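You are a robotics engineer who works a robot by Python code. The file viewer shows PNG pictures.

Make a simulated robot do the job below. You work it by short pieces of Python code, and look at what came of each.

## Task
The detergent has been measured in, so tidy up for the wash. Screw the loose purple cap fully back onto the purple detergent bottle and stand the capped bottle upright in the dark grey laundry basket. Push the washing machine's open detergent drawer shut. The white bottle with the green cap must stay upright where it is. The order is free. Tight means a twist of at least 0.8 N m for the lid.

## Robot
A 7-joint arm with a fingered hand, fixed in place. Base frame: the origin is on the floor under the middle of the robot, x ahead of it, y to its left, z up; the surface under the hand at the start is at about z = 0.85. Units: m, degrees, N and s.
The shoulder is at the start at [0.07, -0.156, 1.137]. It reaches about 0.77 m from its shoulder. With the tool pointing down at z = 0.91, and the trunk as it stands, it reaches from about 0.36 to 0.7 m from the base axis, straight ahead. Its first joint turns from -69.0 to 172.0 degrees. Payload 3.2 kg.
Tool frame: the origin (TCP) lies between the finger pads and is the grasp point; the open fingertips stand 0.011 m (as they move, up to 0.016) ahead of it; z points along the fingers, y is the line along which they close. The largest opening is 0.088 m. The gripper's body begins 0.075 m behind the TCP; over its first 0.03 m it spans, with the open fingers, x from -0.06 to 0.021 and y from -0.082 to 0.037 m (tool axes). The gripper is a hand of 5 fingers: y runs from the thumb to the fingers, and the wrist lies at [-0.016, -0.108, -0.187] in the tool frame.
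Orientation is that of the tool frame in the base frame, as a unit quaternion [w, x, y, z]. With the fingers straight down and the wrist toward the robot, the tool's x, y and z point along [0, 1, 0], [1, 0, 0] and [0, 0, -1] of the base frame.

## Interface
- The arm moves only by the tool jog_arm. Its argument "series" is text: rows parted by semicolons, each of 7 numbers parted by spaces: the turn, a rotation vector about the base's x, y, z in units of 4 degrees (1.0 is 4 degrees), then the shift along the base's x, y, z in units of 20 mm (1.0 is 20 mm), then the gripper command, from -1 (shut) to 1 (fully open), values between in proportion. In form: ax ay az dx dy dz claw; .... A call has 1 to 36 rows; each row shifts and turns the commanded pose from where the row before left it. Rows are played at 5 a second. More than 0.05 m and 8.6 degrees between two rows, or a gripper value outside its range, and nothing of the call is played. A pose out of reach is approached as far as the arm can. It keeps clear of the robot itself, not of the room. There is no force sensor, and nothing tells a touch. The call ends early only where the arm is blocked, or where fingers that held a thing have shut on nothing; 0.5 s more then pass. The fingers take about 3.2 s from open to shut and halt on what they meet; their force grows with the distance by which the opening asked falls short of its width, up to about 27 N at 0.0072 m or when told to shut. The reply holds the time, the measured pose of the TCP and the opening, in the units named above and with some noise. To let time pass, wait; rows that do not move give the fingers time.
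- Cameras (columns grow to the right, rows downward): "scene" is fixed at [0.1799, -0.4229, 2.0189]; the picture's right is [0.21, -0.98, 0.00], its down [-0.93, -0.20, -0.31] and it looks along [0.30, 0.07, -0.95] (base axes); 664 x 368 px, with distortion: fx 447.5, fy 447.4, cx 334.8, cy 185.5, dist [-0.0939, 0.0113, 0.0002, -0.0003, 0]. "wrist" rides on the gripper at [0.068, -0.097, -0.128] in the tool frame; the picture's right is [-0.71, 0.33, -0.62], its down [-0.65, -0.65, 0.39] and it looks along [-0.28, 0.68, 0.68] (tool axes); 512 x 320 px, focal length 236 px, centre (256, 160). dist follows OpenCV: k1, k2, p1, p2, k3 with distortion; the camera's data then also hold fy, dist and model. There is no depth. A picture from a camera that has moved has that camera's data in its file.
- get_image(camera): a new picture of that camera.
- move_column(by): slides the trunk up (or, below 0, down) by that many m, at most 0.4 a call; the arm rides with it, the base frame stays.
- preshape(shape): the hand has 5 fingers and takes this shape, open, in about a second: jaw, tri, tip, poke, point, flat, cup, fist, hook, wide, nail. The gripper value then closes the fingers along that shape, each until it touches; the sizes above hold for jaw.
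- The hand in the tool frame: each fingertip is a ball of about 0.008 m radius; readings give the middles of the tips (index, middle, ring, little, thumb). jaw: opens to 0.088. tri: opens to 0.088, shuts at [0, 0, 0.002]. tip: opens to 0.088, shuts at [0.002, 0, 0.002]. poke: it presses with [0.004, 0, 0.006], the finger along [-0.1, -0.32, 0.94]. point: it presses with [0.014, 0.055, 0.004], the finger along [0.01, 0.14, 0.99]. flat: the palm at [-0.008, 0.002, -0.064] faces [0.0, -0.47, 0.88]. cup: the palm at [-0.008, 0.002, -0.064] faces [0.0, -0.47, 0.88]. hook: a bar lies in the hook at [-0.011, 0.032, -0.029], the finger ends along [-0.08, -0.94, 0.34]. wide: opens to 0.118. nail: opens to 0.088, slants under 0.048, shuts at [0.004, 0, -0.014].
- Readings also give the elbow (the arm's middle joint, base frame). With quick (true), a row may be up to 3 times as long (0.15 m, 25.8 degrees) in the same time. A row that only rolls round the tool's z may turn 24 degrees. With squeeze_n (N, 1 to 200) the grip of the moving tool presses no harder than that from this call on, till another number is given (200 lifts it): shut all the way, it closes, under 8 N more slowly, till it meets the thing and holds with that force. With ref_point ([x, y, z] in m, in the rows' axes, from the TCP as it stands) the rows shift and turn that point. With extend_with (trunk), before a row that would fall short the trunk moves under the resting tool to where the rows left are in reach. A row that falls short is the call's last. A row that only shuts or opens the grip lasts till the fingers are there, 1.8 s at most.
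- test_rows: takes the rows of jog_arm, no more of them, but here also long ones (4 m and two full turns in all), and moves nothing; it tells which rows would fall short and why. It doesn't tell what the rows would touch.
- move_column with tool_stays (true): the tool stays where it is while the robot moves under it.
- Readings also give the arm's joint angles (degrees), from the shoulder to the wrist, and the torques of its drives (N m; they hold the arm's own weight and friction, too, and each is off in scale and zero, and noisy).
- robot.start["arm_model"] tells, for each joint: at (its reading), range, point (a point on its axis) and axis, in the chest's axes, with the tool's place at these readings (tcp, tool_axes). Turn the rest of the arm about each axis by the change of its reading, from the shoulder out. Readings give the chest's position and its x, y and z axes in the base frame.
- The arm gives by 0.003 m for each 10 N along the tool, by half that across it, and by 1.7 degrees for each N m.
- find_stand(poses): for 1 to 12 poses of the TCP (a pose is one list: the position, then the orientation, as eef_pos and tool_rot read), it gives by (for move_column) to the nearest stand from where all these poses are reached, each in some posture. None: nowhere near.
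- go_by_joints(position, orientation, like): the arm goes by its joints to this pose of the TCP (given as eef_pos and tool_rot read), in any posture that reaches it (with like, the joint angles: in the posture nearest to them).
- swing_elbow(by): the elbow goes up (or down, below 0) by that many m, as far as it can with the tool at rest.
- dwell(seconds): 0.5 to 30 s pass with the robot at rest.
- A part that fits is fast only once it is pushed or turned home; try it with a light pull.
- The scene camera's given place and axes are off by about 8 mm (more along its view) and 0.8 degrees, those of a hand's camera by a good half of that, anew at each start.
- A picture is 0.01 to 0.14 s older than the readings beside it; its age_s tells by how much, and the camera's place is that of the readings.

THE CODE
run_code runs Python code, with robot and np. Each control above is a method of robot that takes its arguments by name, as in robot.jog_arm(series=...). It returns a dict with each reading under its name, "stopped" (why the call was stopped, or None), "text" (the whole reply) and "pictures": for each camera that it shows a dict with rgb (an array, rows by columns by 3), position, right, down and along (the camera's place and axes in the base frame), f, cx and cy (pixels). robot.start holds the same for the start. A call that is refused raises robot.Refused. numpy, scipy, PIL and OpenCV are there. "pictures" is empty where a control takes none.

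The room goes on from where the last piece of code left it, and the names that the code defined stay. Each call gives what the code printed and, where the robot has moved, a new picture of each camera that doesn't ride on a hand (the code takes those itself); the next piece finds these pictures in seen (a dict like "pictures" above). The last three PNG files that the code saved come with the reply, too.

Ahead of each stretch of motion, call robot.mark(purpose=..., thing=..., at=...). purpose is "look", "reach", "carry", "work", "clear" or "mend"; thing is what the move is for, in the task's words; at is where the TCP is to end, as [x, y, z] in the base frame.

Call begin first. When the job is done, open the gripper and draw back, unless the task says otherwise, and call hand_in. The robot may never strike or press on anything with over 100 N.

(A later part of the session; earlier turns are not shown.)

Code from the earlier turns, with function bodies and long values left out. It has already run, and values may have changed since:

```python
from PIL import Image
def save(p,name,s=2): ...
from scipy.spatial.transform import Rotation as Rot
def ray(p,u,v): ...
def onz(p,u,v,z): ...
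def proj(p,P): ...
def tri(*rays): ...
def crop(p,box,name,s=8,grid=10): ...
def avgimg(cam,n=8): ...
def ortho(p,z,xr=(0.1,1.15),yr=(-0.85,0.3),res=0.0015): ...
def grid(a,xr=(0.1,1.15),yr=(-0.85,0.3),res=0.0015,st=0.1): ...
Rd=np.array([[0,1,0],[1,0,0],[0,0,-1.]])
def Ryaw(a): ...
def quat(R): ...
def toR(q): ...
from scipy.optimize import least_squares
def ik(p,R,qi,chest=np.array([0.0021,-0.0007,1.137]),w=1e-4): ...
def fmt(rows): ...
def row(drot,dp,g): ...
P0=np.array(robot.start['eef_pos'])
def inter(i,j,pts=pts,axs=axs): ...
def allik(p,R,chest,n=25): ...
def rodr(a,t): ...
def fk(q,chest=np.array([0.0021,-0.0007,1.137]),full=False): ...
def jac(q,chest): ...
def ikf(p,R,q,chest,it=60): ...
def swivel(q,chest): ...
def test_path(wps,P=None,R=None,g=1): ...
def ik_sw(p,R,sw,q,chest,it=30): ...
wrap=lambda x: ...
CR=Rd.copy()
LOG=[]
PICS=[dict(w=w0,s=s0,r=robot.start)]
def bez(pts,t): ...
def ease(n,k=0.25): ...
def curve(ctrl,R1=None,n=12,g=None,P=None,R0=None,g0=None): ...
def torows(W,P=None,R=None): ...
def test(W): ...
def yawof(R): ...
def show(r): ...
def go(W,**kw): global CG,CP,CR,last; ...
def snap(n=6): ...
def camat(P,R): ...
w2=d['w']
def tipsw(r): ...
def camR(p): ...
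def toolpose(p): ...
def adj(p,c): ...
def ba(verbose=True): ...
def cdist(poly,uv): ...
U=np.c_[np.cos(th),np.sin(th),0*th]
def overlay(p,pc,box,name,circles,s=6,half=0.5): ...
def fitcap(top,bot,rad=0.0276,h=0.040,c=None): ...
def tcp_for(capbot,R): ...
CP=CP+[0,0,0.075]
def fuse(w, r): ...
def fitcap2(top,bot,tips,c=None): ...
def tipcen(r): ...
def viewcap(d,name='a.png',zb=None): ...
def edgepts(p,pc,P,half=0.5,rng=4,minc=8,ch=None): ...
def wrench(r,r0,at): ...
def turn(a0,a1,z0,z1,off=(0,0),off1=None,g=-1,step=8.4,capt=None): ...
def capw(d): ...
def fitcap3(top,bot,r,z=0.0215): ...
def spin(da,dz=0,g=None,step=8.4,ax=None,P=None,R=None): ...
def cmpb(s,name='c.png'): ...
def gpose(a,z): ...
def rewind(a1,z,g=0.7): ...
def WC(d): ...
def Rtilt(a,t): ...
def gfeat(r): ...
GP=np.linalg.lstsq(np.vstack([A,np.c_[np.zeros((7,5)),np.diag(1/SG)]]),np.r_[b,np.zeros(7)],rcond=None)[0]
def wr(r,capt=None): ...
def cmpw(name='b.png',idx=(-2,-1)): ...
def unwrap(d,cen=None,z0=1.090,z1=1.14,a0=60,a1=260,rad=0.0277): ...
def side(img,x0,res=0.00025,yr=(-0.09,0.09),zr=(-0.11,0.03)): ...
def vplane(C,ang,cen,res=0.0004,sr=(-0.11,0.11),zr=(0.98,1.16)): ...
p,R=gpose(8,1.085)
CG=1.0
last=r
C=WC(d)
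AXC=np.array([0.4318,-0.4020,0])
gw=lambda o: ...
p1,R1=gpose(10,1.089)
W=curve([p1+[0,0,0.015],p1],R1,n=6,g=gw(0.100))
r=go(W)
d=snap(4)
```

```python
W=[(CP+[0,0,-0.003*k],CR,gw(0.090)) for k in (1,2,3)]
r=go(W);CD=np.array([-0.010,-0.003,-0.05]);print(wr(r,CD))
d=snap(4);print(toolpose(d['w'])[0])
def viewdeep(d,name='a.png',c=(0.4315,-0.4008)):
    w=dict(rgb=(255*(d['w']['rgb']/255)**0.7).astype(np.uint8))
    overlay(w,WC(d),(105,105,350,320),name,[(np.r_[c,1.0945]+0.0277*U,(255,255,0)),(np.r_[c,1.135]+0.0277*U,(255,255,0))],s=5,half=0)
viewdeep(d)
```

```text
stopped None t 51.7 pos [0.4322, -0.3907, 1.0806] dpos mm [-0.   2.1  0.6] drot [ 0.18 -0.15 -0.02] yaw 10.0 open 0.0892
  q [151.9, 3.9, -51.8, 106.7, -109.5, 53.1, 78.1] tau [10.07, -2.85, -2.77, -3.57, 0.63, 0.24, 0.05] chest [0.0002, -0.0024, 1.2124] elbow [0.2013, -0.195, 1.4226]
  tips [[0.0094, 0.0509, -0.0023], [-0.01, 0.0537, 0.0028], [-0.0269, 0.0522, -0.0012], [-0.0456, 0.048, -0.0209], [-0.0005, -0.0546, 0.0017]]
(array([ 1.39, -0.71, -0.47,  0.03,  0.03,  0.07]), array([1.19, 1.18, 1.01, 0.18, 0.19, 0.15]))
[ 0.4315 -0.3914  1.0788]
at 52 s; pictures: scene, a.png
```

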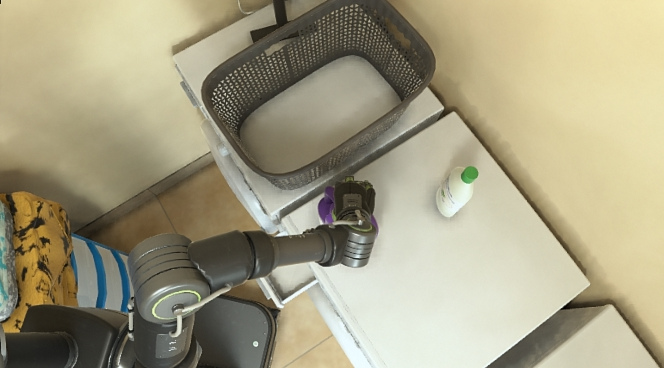

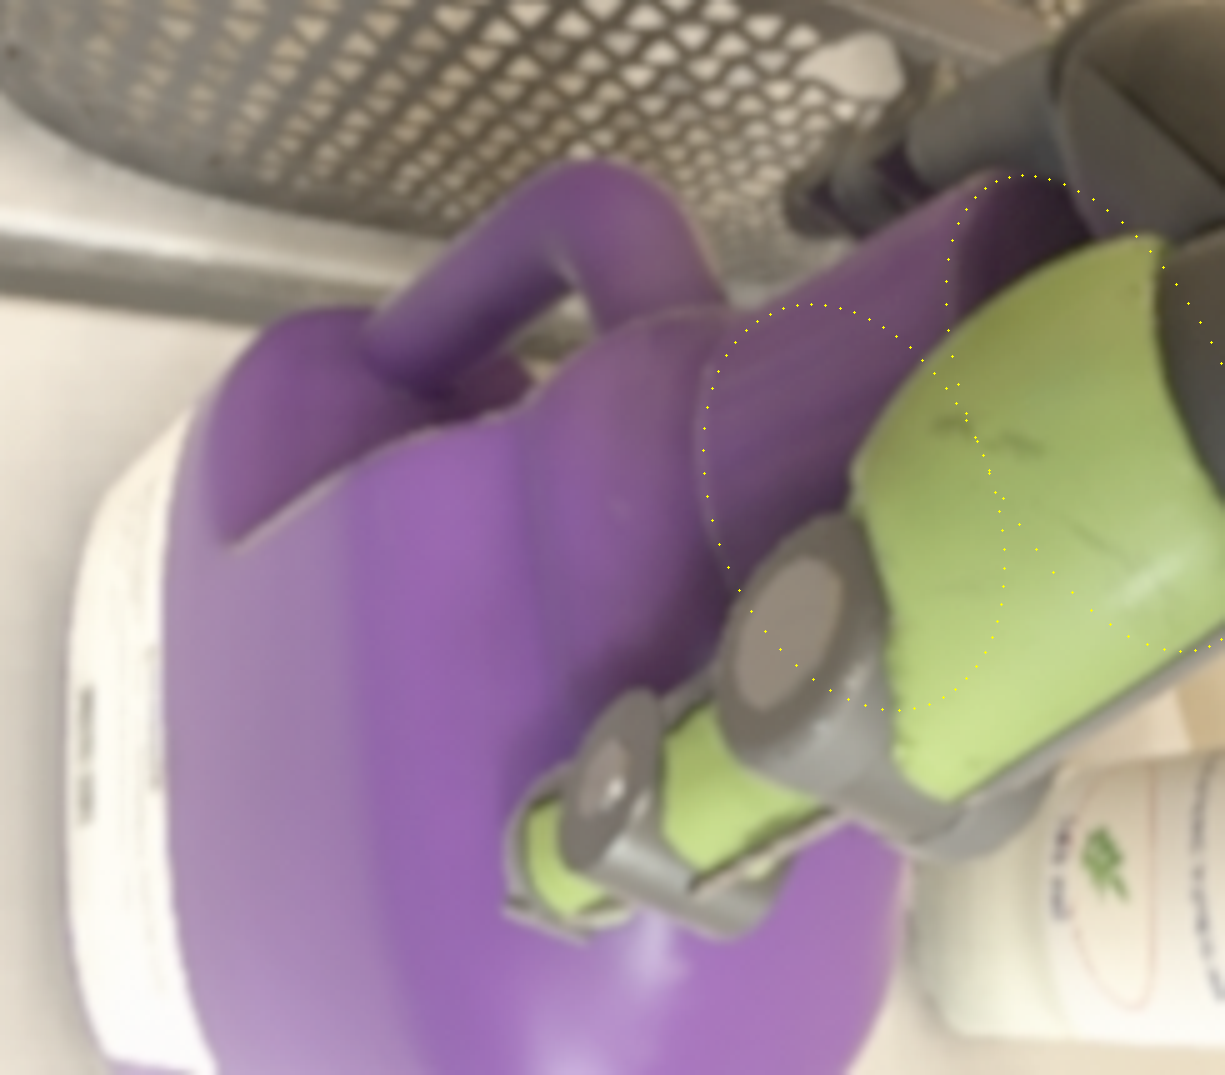

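```python
FREE=r
W=[(CP+[0,0,-0.0035*k],CR,CG) for k in (1,2)]
r=go(W);print(wr(r,CD),np.array(r['joint torques'])-FREE['joint torques'])
d=snap(4);print(toolpose(d['w'])[0]);viewdeep(d)
```

```text
stopped None t 52.5 pos [0.4326, -0.3908, 1.0775] dpos mm [0.4 2.  4.5] drot [-0.05 -0.41 -0.02] yaw 10.0 open 0.0913
  q [151.6, 4.4, -51.5, 106.8, -108.8, 52.6, 77.1] tau [6.28, -1.2, -2.45, -1.38, -0.21, -0.11, -0.02] chest [-0.0003, -0.0006, 1.2128] elbow [0.2012, -0.1971, 1.4213]
  tips [[0.0094, 0.0509, -0.0023], [-0.01, 0.0537, 0.0028], [-0.0269, 0.0522, -0.0012], [-0.0456, 0.048, -0.0209], [-0.0005, -0.0546, 0.0017]]
(array([ 1.  ,  0.61,  8.29,  0.03, -0.12, -0.01]), array([1.19, 1.18, 1.02, 0.18, 0.19, 0.15])) [-3.79  1.65  0.32  2.19 -0.84 -0.35 -0.07]
[ 0.4312 -0.3912  1.0752]
at 52 s; pictures: scene, a.png
```

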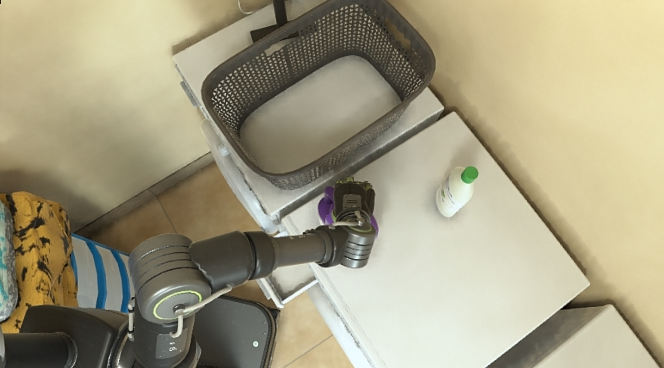

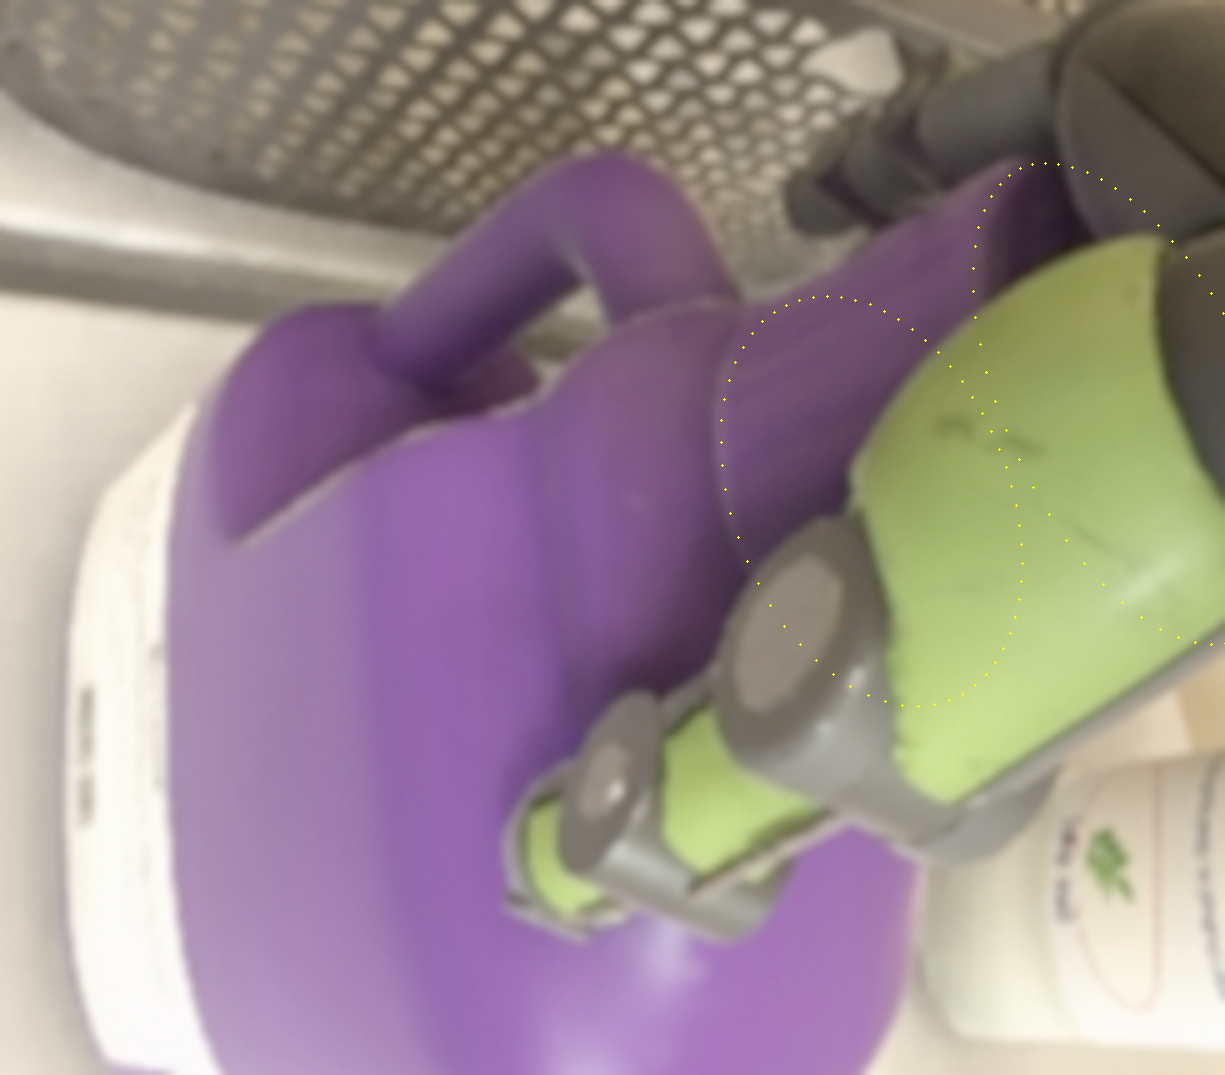

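```python
def cop(r,r0,z=-0.0587,lat=2.0,tz=0.05):
    q=np.array(r['joint angles']);p,R,pts,axs=fk(q,np.array(r['chest position']),True);at=p+R@np.array([-0.010,-0.003,z])
    J=np.vstack([R.T@np.cross(axs,at-pts).T,R.T@axs.T])
    res=lambda a:np.array(a['joint torques'])-gfeat(a)@GP
    dt=res(r)-np.mean([res(a) for a in r0],0);sg=np.array([.35,.25,.25,.2,.12,.12,.035])+0.04*np.abs(dt)
    pr=np.diag(1/np.array([lat,lat,80,1,1,tz]));M=np.vstack([J.T/sg[:,None],pr])
    F=np.linalg.lstsq(M,np.r_[-dt/sg,np.zeros(6)],rcond=None)[0];sd=np.sqrt(np.diag(np.linalg.inv(M.T@M)))
    print('tool-frame wrench on hand',F.round(2),'+-',sd.round(2),'cop rel cap centre mm',np.round([-F[4]/F[2]*1e3,F[3]/F[2]*1e3]))
FR=[PICS[-3]['r'],PICS[-2]['r']]
cop(last,FR)
cop(PICS[11]['r'],[PICS[9]['r'],PICS[10]['r']],z=0)
cop(PICS[17]['r'],[PICS[19]['r']],z=0,tz=2,lat=3)
cop(PICS[16]['r'],[PICS[19]['r']],z=0,tz=2,lat=3)
cop(PICS[18]['r'],[PICS[19]['r']],z=0,tz=2,lat=3)
a=np.hstack([avgimg('wrist',8)['rgb'][110:300,200:370],PICS[-2]['w']['rgb'][110:300,200:370]]);a=(255*(a/255)**0.55).astype(np.uint8);Image.fromarray(a).resize((340*5,190*5),Image.BICUBIC).save('b.png')
```

```text
tool-frame wrench on hand [ 0.65 -0.37 -8.38 -0.3   0.05  0.  ] +- [0.71 0.88 0.92 0.23 0.08 0.05] cop rel cap centre mm [ 6. 36.]
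tool-frame wrench on hand [ 0.09 -1.98 -5.49 -0.29 -0.03  0.02] +- [0.74 0.68 0.75 0.17 0.11 0.05] cop rel cap centre mm [-5. 52.]
tool-frame wrench on hand [ -1.96  -2.04 -19.13  -0.69   1.23  -1.24] +- [1.45 1.41 1.16 0.37 0.31 0.19] cop rel cap centre mm [64. 36.]
tool-frame wrench on hand [ -1.93   0.97 -11.19   0.05   0.27  -0.46] +- [1.56 1.02 0.92 0.27 0.31 0.19] cop rel cap centre mm [24. -4.]
tool-frame wrench on hand [-3.25  3.34 -0.53  0.02  0.42 -0.48] +- [1.12 1.05 0.79 0.28 0.23 0.15] cop rel cap centre mm [799. -43.]
at 52 s; pictures: b.png
```

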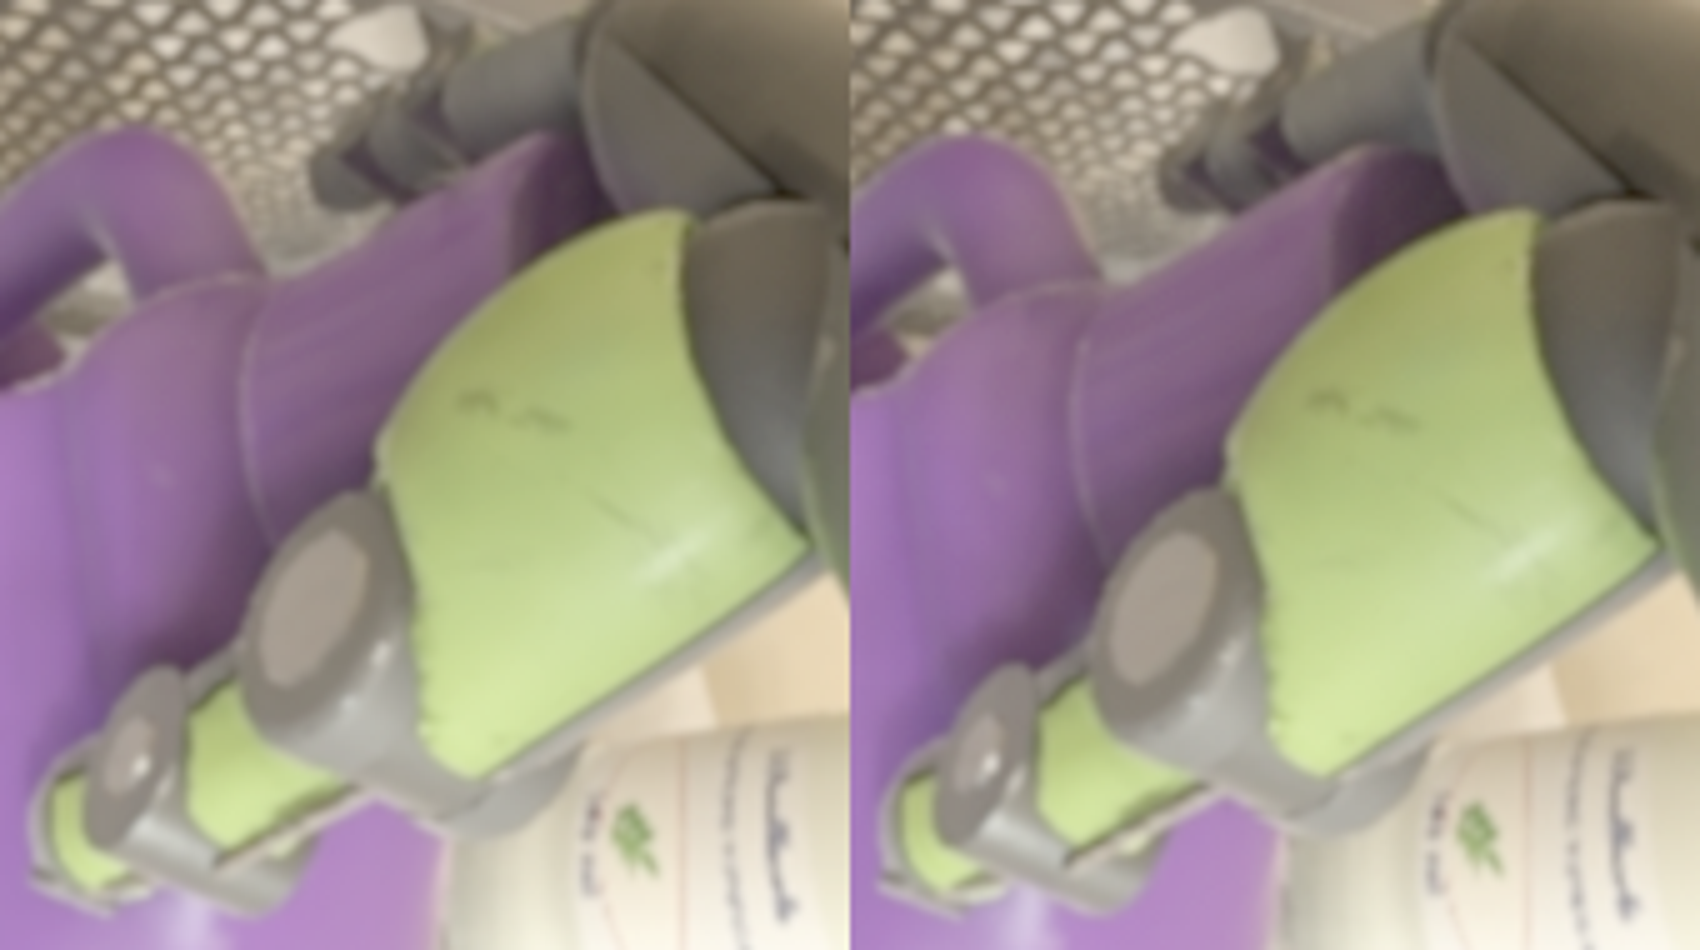

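```python
dP=np.array([0.0015,-0.0018,-0.012])
W=[(CP+dP*k/4,CR,CG) for k in (1,2,3,4)]
AXC=AXC+np.r_[dP[:2],0]
W+=spin(-12,0,step=3,P=W[-1][0])
robot.mark(purpose='work',thing='purple cap',at=[float(v) for v in W[-1][0]])
r=go(W);cop(r,FR,tz=2,lat=3)
d=snap(6);print(toolpose(d['w'])[0],np.degrees(Rot.from_matrix(toolpose(d['w'])[1]@CR.T).as_rotvec()));viewdeep(d)
def labview(idx,name='b.png'):
    ims=[grid(ortho(WC(PICS[i]),0.947,(0.33,0.53),(-0.50,-0.29),0.0004),(0.33,0.53),(-0.50,-0.29),0.0004,0.02) for i in idx]
    Image.fromarray(np.hstack(ims)).save(name)
labview((-2,-1))
```

```text
stopped None t 54.4 pos [0.4365, -0.3888, 1.0741] dpos mm [ 0.9  6.1 13.1] drot [-1.07 -1.2   0.7 ] yaw -1.3 open 0.0891
  q [151.4, 0.2, -50.4, 111.7, -101.8, 44.8, 81.8] tau [1.08, 0.4, -2.47, 0.87, -0.75, -1.74, 0.22] chest [-0.0022, 0.0022, 1.2124] elbow [0.2032, -0.1805, 1.4213]
  tips [[0.0094, 0.0509, -0.0023], [-0.01, 0.0537, 0.0028], [-0.0285, 0.0515, -0.0007], [-0.0456, 0.048, -0.0209], [-0.0005, -0.0546, 0.0017]]
tool-frame wrench on hand [  0.45  -2.8  -17.51  -0.97   1.09  -1.1 ] +- [1.43 1.38 1.22 0.33 0.25 0.2 ] cop rel cap centre mm [62. 55.]
[ 0.4367 -0.3891  1.0729] [-1.0784 -1.0286  0.8631]
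at 54 s; pictures: scene, a.png, b.png
```

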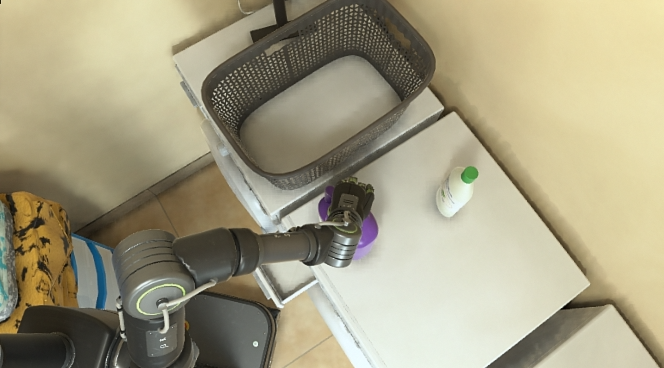

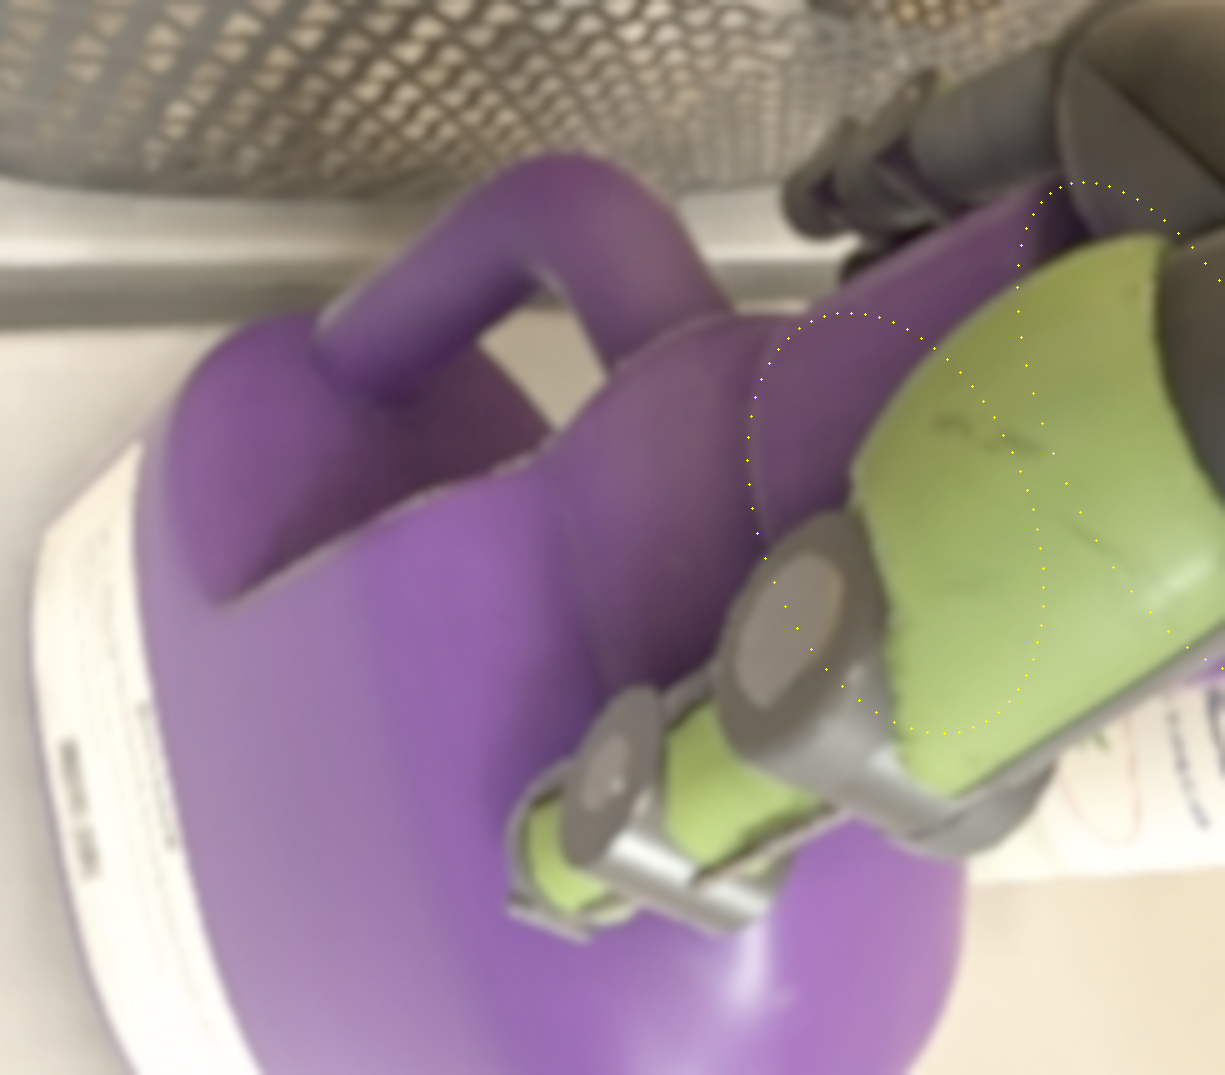

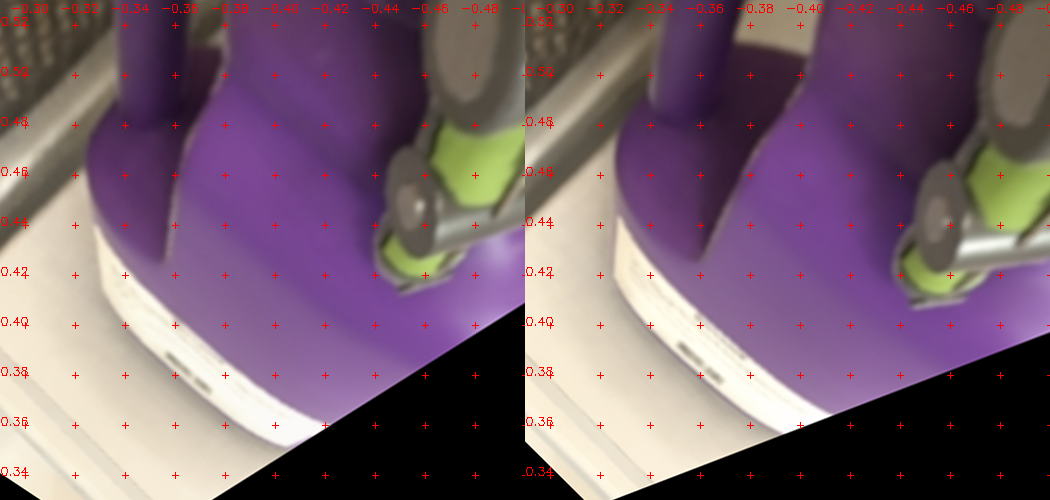

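```python
def fkw(r):
    p,R,pts,axs=fk(np.array(r['joint angles']),np.zeros(3),True);A=np.array(r['chest axes']).T;c=np.array(r['chest position'])
    return A@p+c,A@R,pts@A.T+c,axs@A.T
DAT=[]
for cp,cr,r in LOG:
    ds=[d for d in PICS if d['r'] is r]
    P,R=toolpose(fuse(ds[0]['w'],r))
    p,Rf,pts,axs=fkw(r)
    e1=np.r_[(P-p)*1e3,np.degrees(Rot.from_matrix(R@Rf.T).as_rotvec())];e2=np.r_[(p-cp)*1e3,np.degrees(Rot.from_matrix(Rf@cr.T).as_rotvec())]
    DAT.append((r,e1,e2))
    print([i for i,d in enumerate(PICS) if d['r'] is r],'yaw %4.0f'%yawof(R),'meas-fk',e1[:3].round(1),e1[3:].round(2),' fk-cmd',e2[:3].round(1),e2[3:].round(2))
```

```text
[1] yaw   -0 meas-fk [-0.8  0.2 -1.2] [ 0.17  0.04 -0.13]  fk-cmd [-0.1  0.8  1.6] [-0.08 -0.    0.09]
[2] yaw    0 meas-fk [-0.7 -1.4 -2.3] [ 0.12  0.06 -0.04]  fk-cmd [-2.1  1.1  2. ] [ 0.09 -0.08  0.12]
[3] yaw   -0 meas-fk [ 0.9 -0.3 -2.5] [ 0.11  0.   -0.04]  fk-cmd [-0.9  0.8  3. ] [-0.01  0.01  0.03]
[4] yaw   92 meas-fk [ 0.9 -1.5 -1.6] [ 0.15  0.06 -0.07]  fk-cmd [-2.1  0.2  7.4] [-0.55 -0.47  0.06]
[5] yaw   92 meas-fk [ 0.4 -0.4 -1.8] [0.08 0.01 0.01]  fk-cmd [-1.2  1.6  3. ] [-0.2  -0.01 -0.05]
[6] yaw   92 meas-fk [-0.8 -2.  -2.1] [-0.01  0.08 -0.07]  fk-cmd [-2.2  3.9 10.4] [-0.88 -0.69  0.1 ]
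[7] yaw   42 meas-fk [-0.1 -0.2 -1.8] [ 0.1   0.12 -0.15]  fk-cmd [-0.9  2.1  2.3] [0.18 0.   0.06]
[8] yaw   42 meas-fk [-0.8 -1.7 -1.8] [0.03 0.08 0.03]  fk-cmd [-0.5  2.2  1.2] [-0.11 -0.05 -0.13]
[9] yaw   42 meas-fk [-0.1 -0.8 -1.5] [-0.05  0.12 -0.04]  fk-cmd [-0.6  1.4  1.6] [-0.06  0.04 -0.09]
[10] yaw   42 meas-fk [ 0.  -0.8 -1.6] [0.   0.01 0.07]  fk-cmd [-0.6  1.1  2. ] [-0.05  0.03 -0.13]
[11] yaw   42 meas-fk [-0.1 -2.2 -1.3] [ 0.12 -0.04 -0.07]  fk-cmd [-1.4  3.   6.4] [-0.38  0.13 -0.08]
[12] yaw  -33 meas-fk [ 0.6 -1.4 -1.7] [0.14 0.11 0.01]  fk-cmd [-1.2  2.9  5.9] [-0.07 -0.01  0.07]
[13] yaw   92 meas-fk [-0.6 -2.  -0.1] [-0.01  0.07 -0.02]  fk-cmd [ 0.   2.9 -0.1] [-0.28 -0.09  0.1 ]
[14] yaw  -35 meas-fk [ 0.4 -1.3 -0. ] [ 0.06 -0.04  0.05]  fk-cmd [-1.5  1.3  2.8] [ 0.05 -0.1   0.07]
[15] yaw   88 meas-fk [ 0.9 -2.1 -1.3] [-0.   -0.01  0.03]  fk-cmd [-2.4  2.4  0.2] [-0.22 -0.13 -0.37]
[16] yaw   14 meas-fk [ 1.8 -1.2 -0.7] [0.04 0.09 0.03]  fk-cmd [-0.4  1.   7.2] [-0.63 -0.5   0.74]
[17] yaw   -1 meas-fk [ 0.2 -1.2 -2.1] [ 0.02  0.   -0.02]  fk-cmd [-1.6  4.2 14.4] [-0.78 -1.02  0.71]
[18] yaw   -2 meas-fk [-1.   0.2 -1.5] [ 0.17  0.19 -0.07]  fk-cmd [0.4 0.8 3.9] [-0.36 -0.37  0.39]
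[20] yaw   10 meas-fk [ 0.6 -0.6 -0.9] [ 0.06  0.13 -0.09]  fk-cmd [0.4 2.3 2.5] [ 0.08 -0.21  0.05]
[21] yaw   10 meas-fk [-0.1 -0.5 -2. ] [0.14 0.09 0.01]  fk-cmd [-0.2  2.2  1.7] [-0.01 -0.2  -0.06]
[22] yaw   10 meas-fk [-0.5 -1.7 -2.4] [ 0.16  0.09 -0.09]  fk-cmd [0.2 3.5 5.8] [-0.16 -0.48  0.03]
[23] yaw   -1 meas-fk [ 1.  -0.6 -1. ] [-0.01  0.03  0.09]  fk-cmd [ 0.   6.5 13.5] [-1.07 -1.14  0.7 ]
at 54 s; pictures: none, as the robot has not moved
```

```python
def Jat(r,ct):
    p,R,pts,axs=fkw(r);at=p+R@np.array(ct);return np.vstack([np.cross(axs,at-pts).T,axs.T])
for i,ct in ((6,[-.008,-.001,.02]),(11,[-.01,0,0]),(12,[-.01,0,0]),(14,[-.008,0,0]),(16,[-.01,0,0]),(17,[-.0155,0,0]),(22,[-.01,-.003,-.06]),(23,[-.012,-.006,-.06])):
    r=PICS[i]['r'];J=Jat(r,ct);print(i,'res',(np.array(r['joint torques'])-gfeat(r)@GP).round(2),'\n    per10N',(-10*J[2]).round(2),'perNm',(-J[5]).round(2))
for i in (0,1,2,3,5,7,8,9,10,13,15,19,20,21):
    r=PICS[i]['r'];print(i,(np.array(r['joint torques'])-gfeat(r)@GP).round(2),(gfeat(r)[:,:5]@GP[:5]).round(2))
```

```text
6 res [-5.25  1.59  1.3   2.72 -0.44 -1.21 -0.05] 
    per10N [-3.57  1.67  0.34  2.02 -0.55 -0.84 -0.04] perNm [-0.    0.71 -0.66  0.39  0.14 -0.37  0.81]
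11 res [-2.74  0.63  1.48  0.86 -0.17 -0.22 -0.03] 
    per10N [-3.58  2.    0.94  2.55 -0.95 -0.45 -0.02] perNm [-0.    0.54 -0.84  0.41  0.41 -0.55  0.8 ]
12 res [-3.85  0.14  1.02  2.42 -0.46  0.53  0.05] 
    per10N [-3.58  2.16  2.16  3.25 -0.39  0.81 -0.02] perNm [-0.    0.43 -0.85  0.52  0.45 -0.39  0.8 ]
14 res [-2.21 -0.62  1.32  1.94 -0.32  0.56  0.06] 
    per10N [-3.55  2.13  2.23  3.15 -0.55  0.62 -0.05] perNm [-0.    0.46 -0.84  0.55  0.44 -0.47  0.8 ]
16 res [-4.53  2.34  0.45  3.81 -1.   -0.3   0.28] 
    per10N [-3.62  2.2   0.92  2.97 -0.93 -0.21 -0.03] perNm [-0.    0.43 -0.9   0.33  0.49 -0.6   0.79]
17 res [-9.46  2.86  1.74  5.37 -1.57 -1.37  0.31] 
    per10N [-3.62  2.23  1.39  3.14 -0.85 -0.   -0.  ] perNm [-0.    0.43 -0.9   0.4   0.51 -0.62  0.79]
22 res [-3.49  1.71  0.18  2.53 -0.92 -0.33 -0.05] 
    per10N [-3.61  2.15  0.88  2.87 -0.83 -0.28 -0.04] perNm [-0.    0.47 -0.88  0.33  0.59 -0.59  0.79]
23 res [-8.74  2.78  0.49  4.77 -1.41 -1.88  0.19] 
    per10N [-3.61  2.17  1.18  2.97 -0.75 -0.15 -0.03] perNm [-0.    0.48 -0.88  0.37  0.61 -0.61  0.79]
0 [ 0.18 -0.43 -0.35  0.3  -0.11 -0.11  0.01] [ 6.32 -2.37 -2.2  -5.02  0.7  -0.37  0.02]
1 [-0.63  1.15 -0.33 -0.1  -0.17  0.15  0.04] [ 4.92 -7.71 -2.24 -4.5   0.82  0.05  0.02]
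2 [-1.26  1.34 -0.3   0.46 -0.07  0.03  0.  ] [  3.66 -10.16  -1.72  -3.99   0.68   0.39   0.02]
3 [-1.83  2.07 -0.28  0.01 -0.26 -0.14  0.  ] [ 3.61 -9.99 -1.41 -3.75  0.61  0.45  0.02]
5 [ 1.61 -0.07 -0.24  0.05 -0.17  0.13  0.  ] [ 9.72 -5.06 -1.3  -3.99  0.45  0.64  0.02]
7 [ 0.32  0.11 -0.41 -0.47  0.04 -0.19 -0.07] [ 8.45 -4.8  -2.18 -4.21  0.74  0.36  0.02]
8 [ 1.03 -0.44 -0.01  0.03  0.07  0.12  0.03] [ 8.22 -4.52 -2.28 -4.24  0.75  0.32  0.01]
9 [ 0.32  0.02  0.26  0.2   0.24 -0.   -0.01] [ 8.22 -4.64 -2.15 -4.24  0.73  0.33  0.01]
10 [ 0.24 -0.08  0.57 -0.07  0.23 -0.11 -0.01] [ 8.26 -4.64 -2.16 -4.21  0.73  0.34  0.01]
13 [ 1.18  0.34  0.11 -0.4   0.01  0.03 -0.04] [ 9.71 -5.31 -0.72 -4.16  0.48  0.64  0.02]
15 [ 1.72 -0.12  0.43 -0.11  0.25  0.12 -0.04] [ 9.54 -5.44 -0.73 -4.18  0.51  0.62  0.02]
19 [-0.11  0.12 -0.22 -0.17 -0.1   0.03  0.07] [ 7.71 -3.43 -2.53 -4.48  0.64  0.    0.02]
20 [ 0.66  0.19 -0.47  0.34 -0.1   0.09  0.  ] [ 7.89 -4.44 -1.89 -4.4   0.66  0.17  0.02]
21 [ 0.33  0.03 -0.11  0.37 -0.09  0.04  0.02] [ 7.93 -4.47 -1.85 -4.34  0.65  0.19  0.02]
at 54 s; pictures: none, as the robot has not moved
```

```python
CMD={id(r):(cp,cr) for cp,cr,r in LOG};CMD[id(robot.start)]=(P0,Rd);CMD[id(PICS[19]['r'])]=CMD[id(PICS[18]['r'])]
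# last motion of the tool for each reading: (v, w)
dn=([0,0,-1],[0,0,0]);upm=([0,0,1],[0,0,0]);cwm=([0,0,0],[0,0,-1]);ccw=([0,0,0],[0,0,1])
SAMP={0:(None,None),1:(dn,None),2:(dn,None),5:(upm,None),8:(dn,None),9:(dn,None),10:(dn,None),19:(cwm,None),20:(dn,None),21:(dn,None),
 3:(dn,([-.009,0,0],'light')),4:(dn,([-.008,0,.02],'press')),6:(dn,([-.008,0,.02],'press')),7:(cwm,([-.008,0,.02],'light')),11:(dn,([-.01,0,0],'press')),
 12:(cwm,([-.01,0,0],'run')),13:(ccw,([-.007,0,0],'light')),14:(cwm,([-.008,0,0],'run')),15:(ccw,([-.008,0,0],'light')),
 16:(cwm,([-.0104,0,0],'twist')),17:(cwm,([-.0155,0,0],'twist')),18:(cwm,([-.0145,0,0],'twist')),22:(dn,([-.01,-.003,-.059],'press')),23:(cwm,([-.012,-.006,-.061],'twist'))}
PRI=dict(light=[2,2,4,.15,.15,.06],press=[4,4,40,.3,.3,.06],run=[3,3,40,.25,.25,.12],twist=[6,6,60,.4,.4,2])
def fullfit(show_=None):
    for cp,cr,r in LOG:CMD[id(r)]=(cp,cr)
    S=[]
    for i,(mv,ld) in SAMP.items():
        r=PICS[i]['r'];Jt=Jat(r,[0,0,0]);cp,cr=CMD[id(r)];p,Rf,_,_=fkw(r)
        A=np.array(r['chest axes']).T;rv=Rot.from_matrix(A).as_rotvec()-np.radians([0.09,0,0]);dc=np.array(r['chest position'])-[0.0004,-0.0025,0];dc[2]=0
        dc[:2]=[rv[1]*1.2,-rv[0]*1.2]
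        P,R=toolpose(fuse(PICS[i]['w'],r))
        e=np.r_[P-cp-dc-np.cross(rv,P-r['chest position']),(Rot.from_matrix(Rf@cr.T).as_rotvec()+Rot.from_matrix(R@cr.T).as_rotvec())/2-rv]
        if mv is None:sg=np.zeros(7)
        else:
            v=np.linalg.pinv(Jt)@np.r_[np.array(mv[0])*.2,mv[1]];sg=np.tanh(v/np.abs(v).max()*5)
        S.append(dict(i=i,G=gfeat(r)[:,:5],tau=np.array(r['joint torques']),Jt=Jt,e=e,sg=sg,ld=ld,J=None if ld is None else Jat(r,ld[0])))
    nl=[s for s in S if s['ld']];fs=np.array([.4,.4,.3,.3,.12,.12,.04]);c0=np.radians([.08,.08,.15,.15,.6,.6,2.])
    def f(x):
        gp=x[:5];sc=1+x[5:12];of=x[12:19];fr=x[19:26];c=c0*np.exp(x[26:33]);e0=x[33:39];out=[x[5:12]/.08,of/fs/1.5,(fr-fs*.7)/fs,x[26:33]/1.0,e0/[.002,.002,.002,.003,.003,.003]];k=39
        for s in S:
            tl=np.zeros(7)
            if s['ld']:
                F=x[k:k+6];k+=6;tl=-s['J'].T@F;out.append(F/PRI[s['ld'][1]])
            u=x[k:k+7];k+=7;out.append(u/(1.0-0.6*np.abs(s['sg'])))
            t=tl+fr*(s['sg']+u)
            out.append((sc*(s['G']@gp+t)+of-s['tau'])/(fs*.6))
            out.append((s['Jt']@(-c*t)+e0-s['e'])/[.0008,.0008,.0008,.0013,.0013,.0013])
        return np.concatenate(out)
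    x0=np.zeros(39+6*len(nl)+7*len(S));x0[:5]=GP[:5];x0[19:26]=fs*.7
    R=least_squares(f,x0);x=R.x;sd=np.sqrt(np.diag(np.linalg.inv(R.jac.T@R.jac)))
    print('chi2',2*R.cost,'dof',len(R.fun)-len(x));print('grav',x[:5].round(3),'\nscale',(1+x[5:12]).round(2),'\noff',x[12:19].round(2),'\nfric',x[19:26].round(2),'\ncomp deg/Nm',np.degrees(c0*np.exp(x[26:33])).round(3))
    k=39
    for s in S:
        if s['ld']:
            if show_ is None or s['i'] in show_:print(s['i'],x[k:k+6].round(2),sd[k:k+6].round(2))
            k+=6
        k+=7
    return x
xf=fullfit()
```

```text
chi2 562.2127835737421 dof 307
grav [ 2.695  1.667 -0.003  0.012  0.031] 
scale [1.21 0.74 1.04 0.95 1.13 1.05 1.01] 
off [ 0.9   0.54 -0.89  0.38  0.3   0.5   0.07] 
fric [ 0.76  0.85  0.61 -0.39  0.32  0.27  0.01] 
comp deg/Nm [0.074 0.135 0.12  0.095 0.063 0.191 1.516]
3 [ 0.16  0.62 -0.75 -0.03  0.03 -0.02] [0.73 0.75 1.02 0.09 0.14 0.05]
4 [ 0.05 -5.39  9.47 -0.27  0.06  0.01] [1.1  1.24 0.88 0.25 0.13 0.05]
6 [ 0.22 -2.47 16.11 -0.31  0.03  0.02] [1.1  1.22 0.99 0.25 0.13 0.05]
7 [-1.21 -0.03  2.22 -0.    0.05 -0.05] [0.74 0.68 0.82 0.11 0.11 0.05]
11 [-1.93 -1.41  5.9   0.05  0.03 -0.01] [0.85 0.76 0.83 0.14 0.16 0.06]
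12 [-2.76  2.99  8.1   0.18  0.1   0.12] [1.31 1.22 1.18 0.18 0.2  0.09]
13 [-1.47  0.31 -0.21 -0.1   0.01  0.03] [0.78 0.82 0.8  0.13 0.09 0.05]
14 [-1.33  0.26  4.95  0.14  0.08  0.1 ] [1.26 1.22 1.19 0.17 0.21 0.09]
15 [-1.73 -0.99 -0.56 -0.07  0.05  0.02] [0.77 0.8  0.79 0.13 0.09 0.05]
16 [-0.37  1.39 13.43 -0.38  0.16  0.16] [1.47 1.42 1.26 0.27 0.26 0.18]
17 [-3.64  3.85 21.09  0.28 -0.35  0.68] [1.64 1.55 1.59 0.28 0.28 0.18]
18 [ 1.65  0.14  2.26 -0.16 -0.09  0.19] [1.54 1.48 1.31 0.28 0.26 0.17]
22 [ 2.04  0.26  6.23  0.11 -0.13  0.01] [1.06 0.74 1.   0.08 0.2  0.06]
23 [-3.48  7.26 21.78  0.14 -0.32  0.34] [1.69 1.77 1.7  0.24 0.26 0.2 ]
at 54 s; pictures: none, as the robot has not moved
```

```python
def fullfit(show_=None):
    for cp,cr,r in LOG:CMD[id(r)]=(cp,cr)
    S=[]
    for i,(mv,ld) in SAMP.items():
        r=PICS[i]['r'];Jt=Jat(r,[0,0,0]);cp,cr=CMD[id(r)];p,Rf,pts,_=fkw(r)
        A=np.array(r['chest axes']).T;rv0=Rot.from_matrix(A).as_rotvec();rv=rv0-np.radians([0.09,0,0])
        P,R=toolpose(fuse(PICS[i]['w'],r))
        e=np.r_[P-cp-np.cross(rv,P),(Rot.from_matrix(Rf@cr.T).as_rotvec()+Rot.from_matrix(R@cr.T).as_rotvec())/2-rv]
        if mv is None:sg=np.zeros(7)
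        else:
            v=np.linalg.pinv(Jt)@np.r_[np.array(mv[0])*.2,mv[1]];sg=np.tanh(v/np.abs(v).max()*3)
        S.append(dict(i=i,G=gfeat(r)[:,:5],tau=np.array(r['joint torques']),Jt=Jt,e=e,sg=sg,ld=ld,J=None if ld is None else Jat(r,ld[0]),at=None if ld is None else p+Rf@np.array(ld[0]),pts=pts,rv=rv0,ch=np.array(r['chest position'])))
    nl=[s for s in S if s['ld']];fs=np.array([.4,.4,.3,.3,.12,.12,.04]);c0=np.radians([.08,.08,.15,.15,.4,.4,1.5])
    def f(x):
        gp=x[:5];sc=1+x[5:12];of=x[12:19];fr=x[19:26];c=c0*np.exp(x[26:33]);e0=x[33:39];kx,ky,h,t0x,t0y=x[39:44]
        out=[x[5:12]/.12,of/fs/2,(fr-fs*.5)/fs,x[26:33]/1.0,e0/[.002,.002,.002,.003,.003,.003],[(h-0.1)/0.2],(gp[2:5]-[0,0.06,0.09])/0.04];k=44
        for s in S:
            tl=np.zeros(7);O=np.array([0,0,h]);M=np.cross(s['pts'][3]*gp[0]+s['pts'][5]*gp[1],[0,0,-9.81])
            if s['ld']:
                F=x[k:k+6];k+=6;tl=-s['J'].T@F;out.append(F/PRI[s['ld'][1]]);M=M+np.cross(s['at']-O,F[:3])+F[3:]
            u=x[k:k+7];k+=7;out.append(u)
            t=tl+fr*s['sg']+u*fs*.7
            out.append((sc*(s['G']@gp+t)+of-s['tau'])/(fs*.6))
            out.append((s['Jt']@(-c*t)+e0-s['e'])/[.0008,.0008,.0008,.0015,.0015,.0015])
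            if s['i']>0: out.append((np.array([kx*M[0]+t0x,ky*M[1]+t0y])-np.degrees(s['rv'][:2]))/0.018)
        return np.concatenate(out)
    x0=np.zeros(44+6*len(nl)+7*len(S));x0[:5]=GP[:5];x0[19:26]=fs*.5;x0[39:44]=[.013,.013,.1,-.05,-.15]
    R=least_squares(f,x0);x=R.x;sd=np.sqrt(np.diag(np.linalg.inv(R.jac.T@R.jac)))
    print('chi2',2*R.cost,'dof',len(R.fun)-len(x));print('grav',x[:5].round(3),'\nscale',(1+x[5:12]).round(2),'\noff',x[12:19].round(2),'\nfric',x[19:26].round(2),'\ncomp deg/Nm',np.degrees(c0*np.exp(x[26:33])).round(3),'trunk',x[39:44])
    k=44;FF={}
    for s in S:
        if s['ld']:
            FF[s['i']]=x[k:k+6]
            if show_ is None or s['i'] in show_:print(s['i'],x[k:k+6].round(2),sd[k:k+6].round(2))
            k+=6
        k+=7
    s=S[-1]
    Cm=None
    if s['ld']:
        Jk=np.array([np.r_[np.cross(a,s['at']-[0,0,x[41]]),a] for a in np.eye(3)[:2]]).T
        Cm=s['J']@np.diag(c0*np.exp(x[26:33]))@s['J'].T+Jk@np.diag(np.radians(x[39:41]))@Jk.T
    return x,FF,Cm
xf,FF,Cm=fullfit();print((Cm[:3,:3]*1e3).round(3),np.degrees(Cm[3:]).round(3))
```

```text
chi2 519.7279393413565 dof 352
grav [ 2.393  1.555 -0.002  0.052  0.094] 
scale [1.37 0.75 1.17 1.05 1.25 1.2  1.06] 
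off [-0.14  0.37 -0.66  0.42  0.06  0.19  0.07] 
fric [ 0.2   0.18  0.21 -0.09  0.13  0.02  0.02] 
comp deg/Nm [0.105 0.14  0.12  0.06  0.061 0.119 1.669] trunk [ 0.0109  0.0099 -0.3138 -0.0471 -0.0885]
3 [ 0.56  0.88  0.84 -0.07  0.05 -0.03] [0.56 0.56 0.81 0.09 0.12 0.05]
4 [-2.05 -3.81  8.52 -0.19 -0.19 -0.06] [0.66 0.79 0.82 0.16 0.11 0.05]
6 [-2.58  0.21 14.14 -0.54 -0.26 -0.04] [0.71 0.78 0.95 0.17 0.12 0.05]
7 [-0.7   0.65  0.59  0.04  0.02 -0.04] [0.55 0.54 0.69 0.1  0.11 0.05]
11 [-2.38 -0.59  6.09 -0.03  0.01 -0.02] [0.65 0.58 0.75 0.12 0.14 0.05]
12 [-0.13  0.31  6.12  0.19  0.02  0.13] [0.72 0.73 0.84 0.15 0.18 0.09]
13 [-0.57  0.9  -0.25 -0.2   0.01  0.  ] [0.61 0.64 0.72 0.11 0.09 0.05]
14 [ 0.38 -1.84  3.93  0.28  0.11  0.13] [0.7  0.7  0.8  0.14 0.18 0.08]
15 [-0.9  -0.3  -0.7  -0.14  0.03 -0.01] [0.6  0.64 0.72 0.12 0.09 0.05]
16 [ 0.38  0.84 11.06 -0.24  0.17  0.21] [0.78 0.84 0.96 0.18 0.21 0.12]
17 [-3.11  3.77 19.3   0.14 -0.25  0.54] [0.98 1.04 1.28 0.21 0.24 0.14]
18 [ 1.39 -0.93  1.48  0.04 -0.15  0.28] [0.74 0.79 0.8  0.17 0.21 0.11]
22 [ 0.71  0.71  7.24  0.06 -0.04 -0.01] [0.73 0.57 0.85 0.08 0.17 0.05]
23 [-2.39  6.05 19.07  0.17 -0.21  0.35] [1.   1.16 1.33 0.18 0.23 0.15]
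[[0.59  0.164 0.044]
 [0.164 0.756 0.047]
 [0.044 0.047 0.542]] [[-0.006  0.005 -0.044  0.889 -0.033 -0.789]
 [-0.008  0.002 -0.057 -0.033  0.174  0.039]
 [ 0.031  0.062  0.004 -0.789  0.039  1.231]]
at 54 s; pictures: none, as the robot has not moved
```

```python
CAPW=np.array([0.4315,-0.4008,1.135]);OFF=np.array([0.0002,0.0016,0.0])   # measured minus commanded when free
CD=np.array([-0.012,-0.006,-0.056])
def Rlean(a,t): return Ryaw(a)@Rot.from_euler('x',t,degrees=True).as_matrix()
print(Rlean(0,12)[:,2])
R1=Rlean(0,12)
cur=CP+CR@np.array([-0.013,-0.0036,-0.0615]);print(cur)
W=[(CP+[-0.0003,0.002,0.006],CR,CG),(CP+[-0.0005,0.004,0.0125],CR,1)]
p1=CAPW-OFF-R1@CD
W+=curve([p1+[0,0,-0.001]],R1,n=5,g=1,P=W[-1][0])
W+=[(p1+[0,0,-z],R1,1) for z in (0.004,0.007,0.010)]
AXC=np.r_[(CAPW-OFF)[:2],0]
print(test(W+spin(-48,-0.02,P=W[-1][0],R=R1,g=1,step=4)))
robot.mark(purpose='work',thing='purple cap',at=[float(v) for v in W[-1][0]])
r=go(W)
d=snap(6);print(toolpose(d['w'])[0]);viewdeep(d);labview((-2,-1))
def capintool(d,c=None):
    P,R=toolpose(fuse(d['w'],d['r']));return R.T@((CAPW if c is None else c)-P)
print(capintool(d));SAMP[len(PICS)-1]=(dn,(list(capintool(d)),'press'));xf,FF,Cm=fullfit([len(PICS)-1])
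```

```text
[-0.2079  0.     -0.9781]
[ 0.4316 -0.4077  1.1225]
every row is in reach
stopped None t 56.8 pos [0.4253, -0.3886, 1.0787] dpos mm [-0.2  1.8  9.7] drot [-0.5  -1.13 -0.11] yaw -0.2 open 0.103
  q [145.0, -4.6, -53.7, 104.4, -115.4, 53.3, 98.2] tau [4.38, -0.11, -0.99, 0.52, -0.75, 0.43, -0.05] chest [-0.0009, 0.0006, 1.2119] elbow [0.2277, -0.1585, 1.4076]
  tips [[0.0092, 0.0649, -0.0102], [-0.0094, 0.0657, -0.0058], [-0.0263, 0.0662, -0.0111], [-0.0493, 0.0603, -0.0311], [-0.0014, -0.0738, -0.0085]]
[ 0.4257 -0.3889  1.0767]
[-0.0125 -0.0048 -0.0573]
chi2 545.4290908652791 dof 367
grav [ 2.464  1.569 -0.002  0.056  0.087] 
scale [1.36 0.74 1.16 1.05 1.25 1.21 1.07] 
off [-0.3   0.34 -0.68  0.45  0.03  0.17  0.07] 
fric [ 0.2   0.16  0.2  -0.08  0.12  0.01  0.02] 
comp deg/Nm [0.118 0.135 0.104 0.045 0.086 0.087 1.916] trunk [ 0.0109  0.0102 -0.3025 -0.0503 -0.0937]
24 [-0.18 -0.76 13.68  0.05 -0.23 -0.03] [0.79 0.66 1.02 0.1  0.19 0.05]
at 58 s; pictures: scene, a.png, b.png
```

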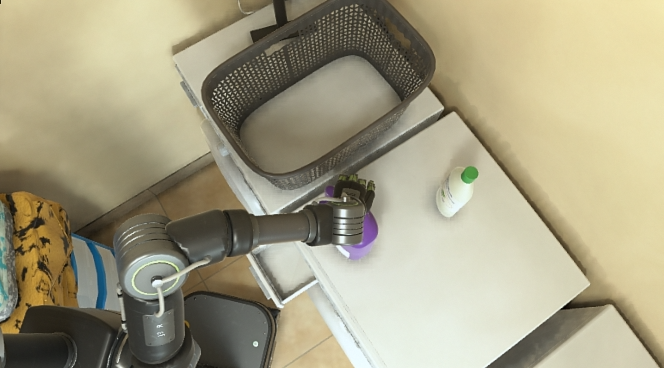

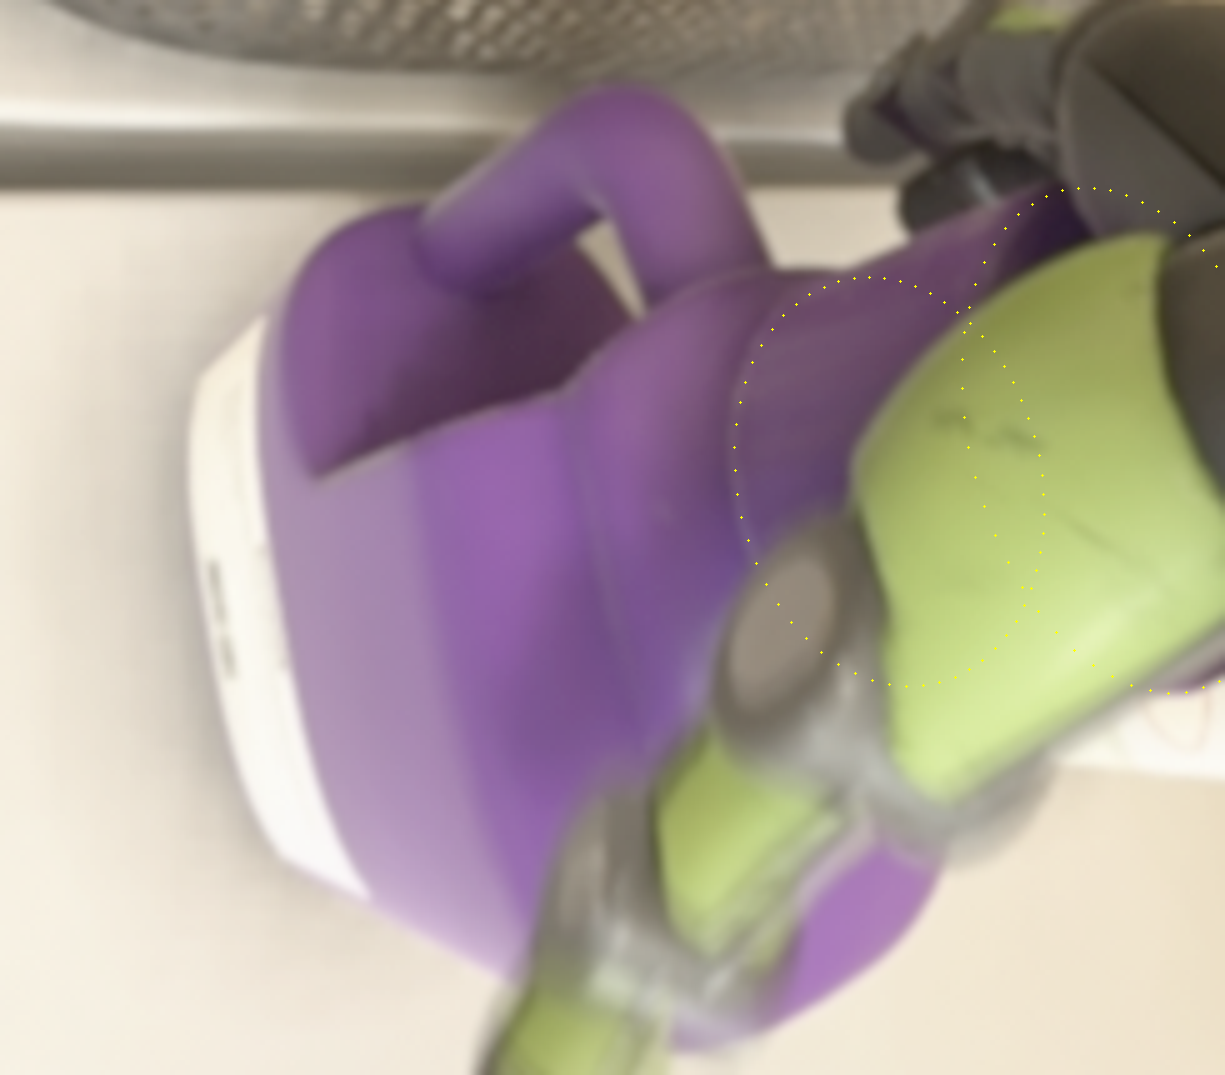

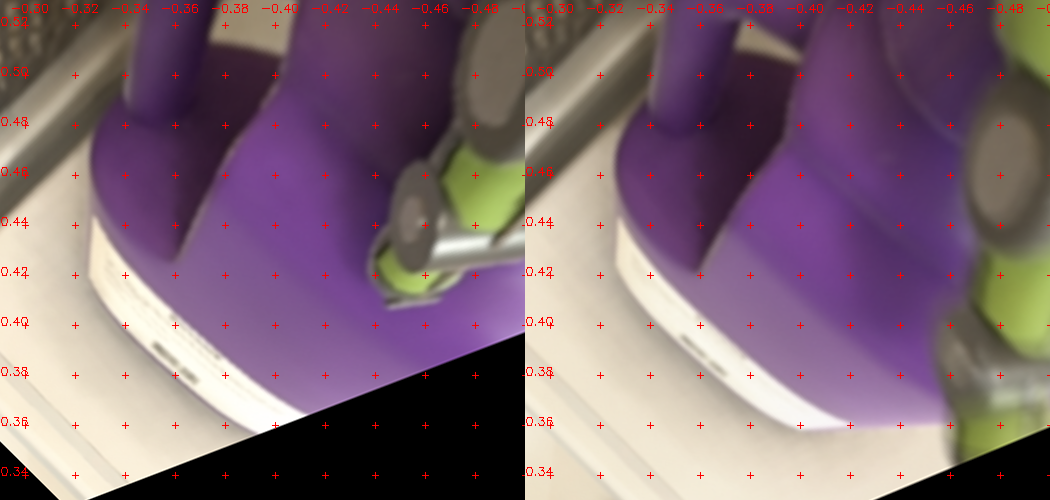

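```python
ps=[robot.get_image(camera='wrist') for i in range(4)]
print([p['taken'] for p in ps])
a=np.hstack([p['pictures']['wrist']['rgb'][105:320,170:370] for p in ps]);a=(255*(a/255)**0.6).astype(np.uint8);Image.fromarray(a).resize((800*2,215*2),Image.BICUBIC).save('b.png')
PICS[-1]['w']=avgimg('wrist',6);viewdeep(PICS[-1]);print(toolpose(PICS[-1]['w'])[0])
```

```text
['', '', '', '']
[ 0.4251 -0.39    1.0767]
at 58 s; pictures: b.png, a.png
```

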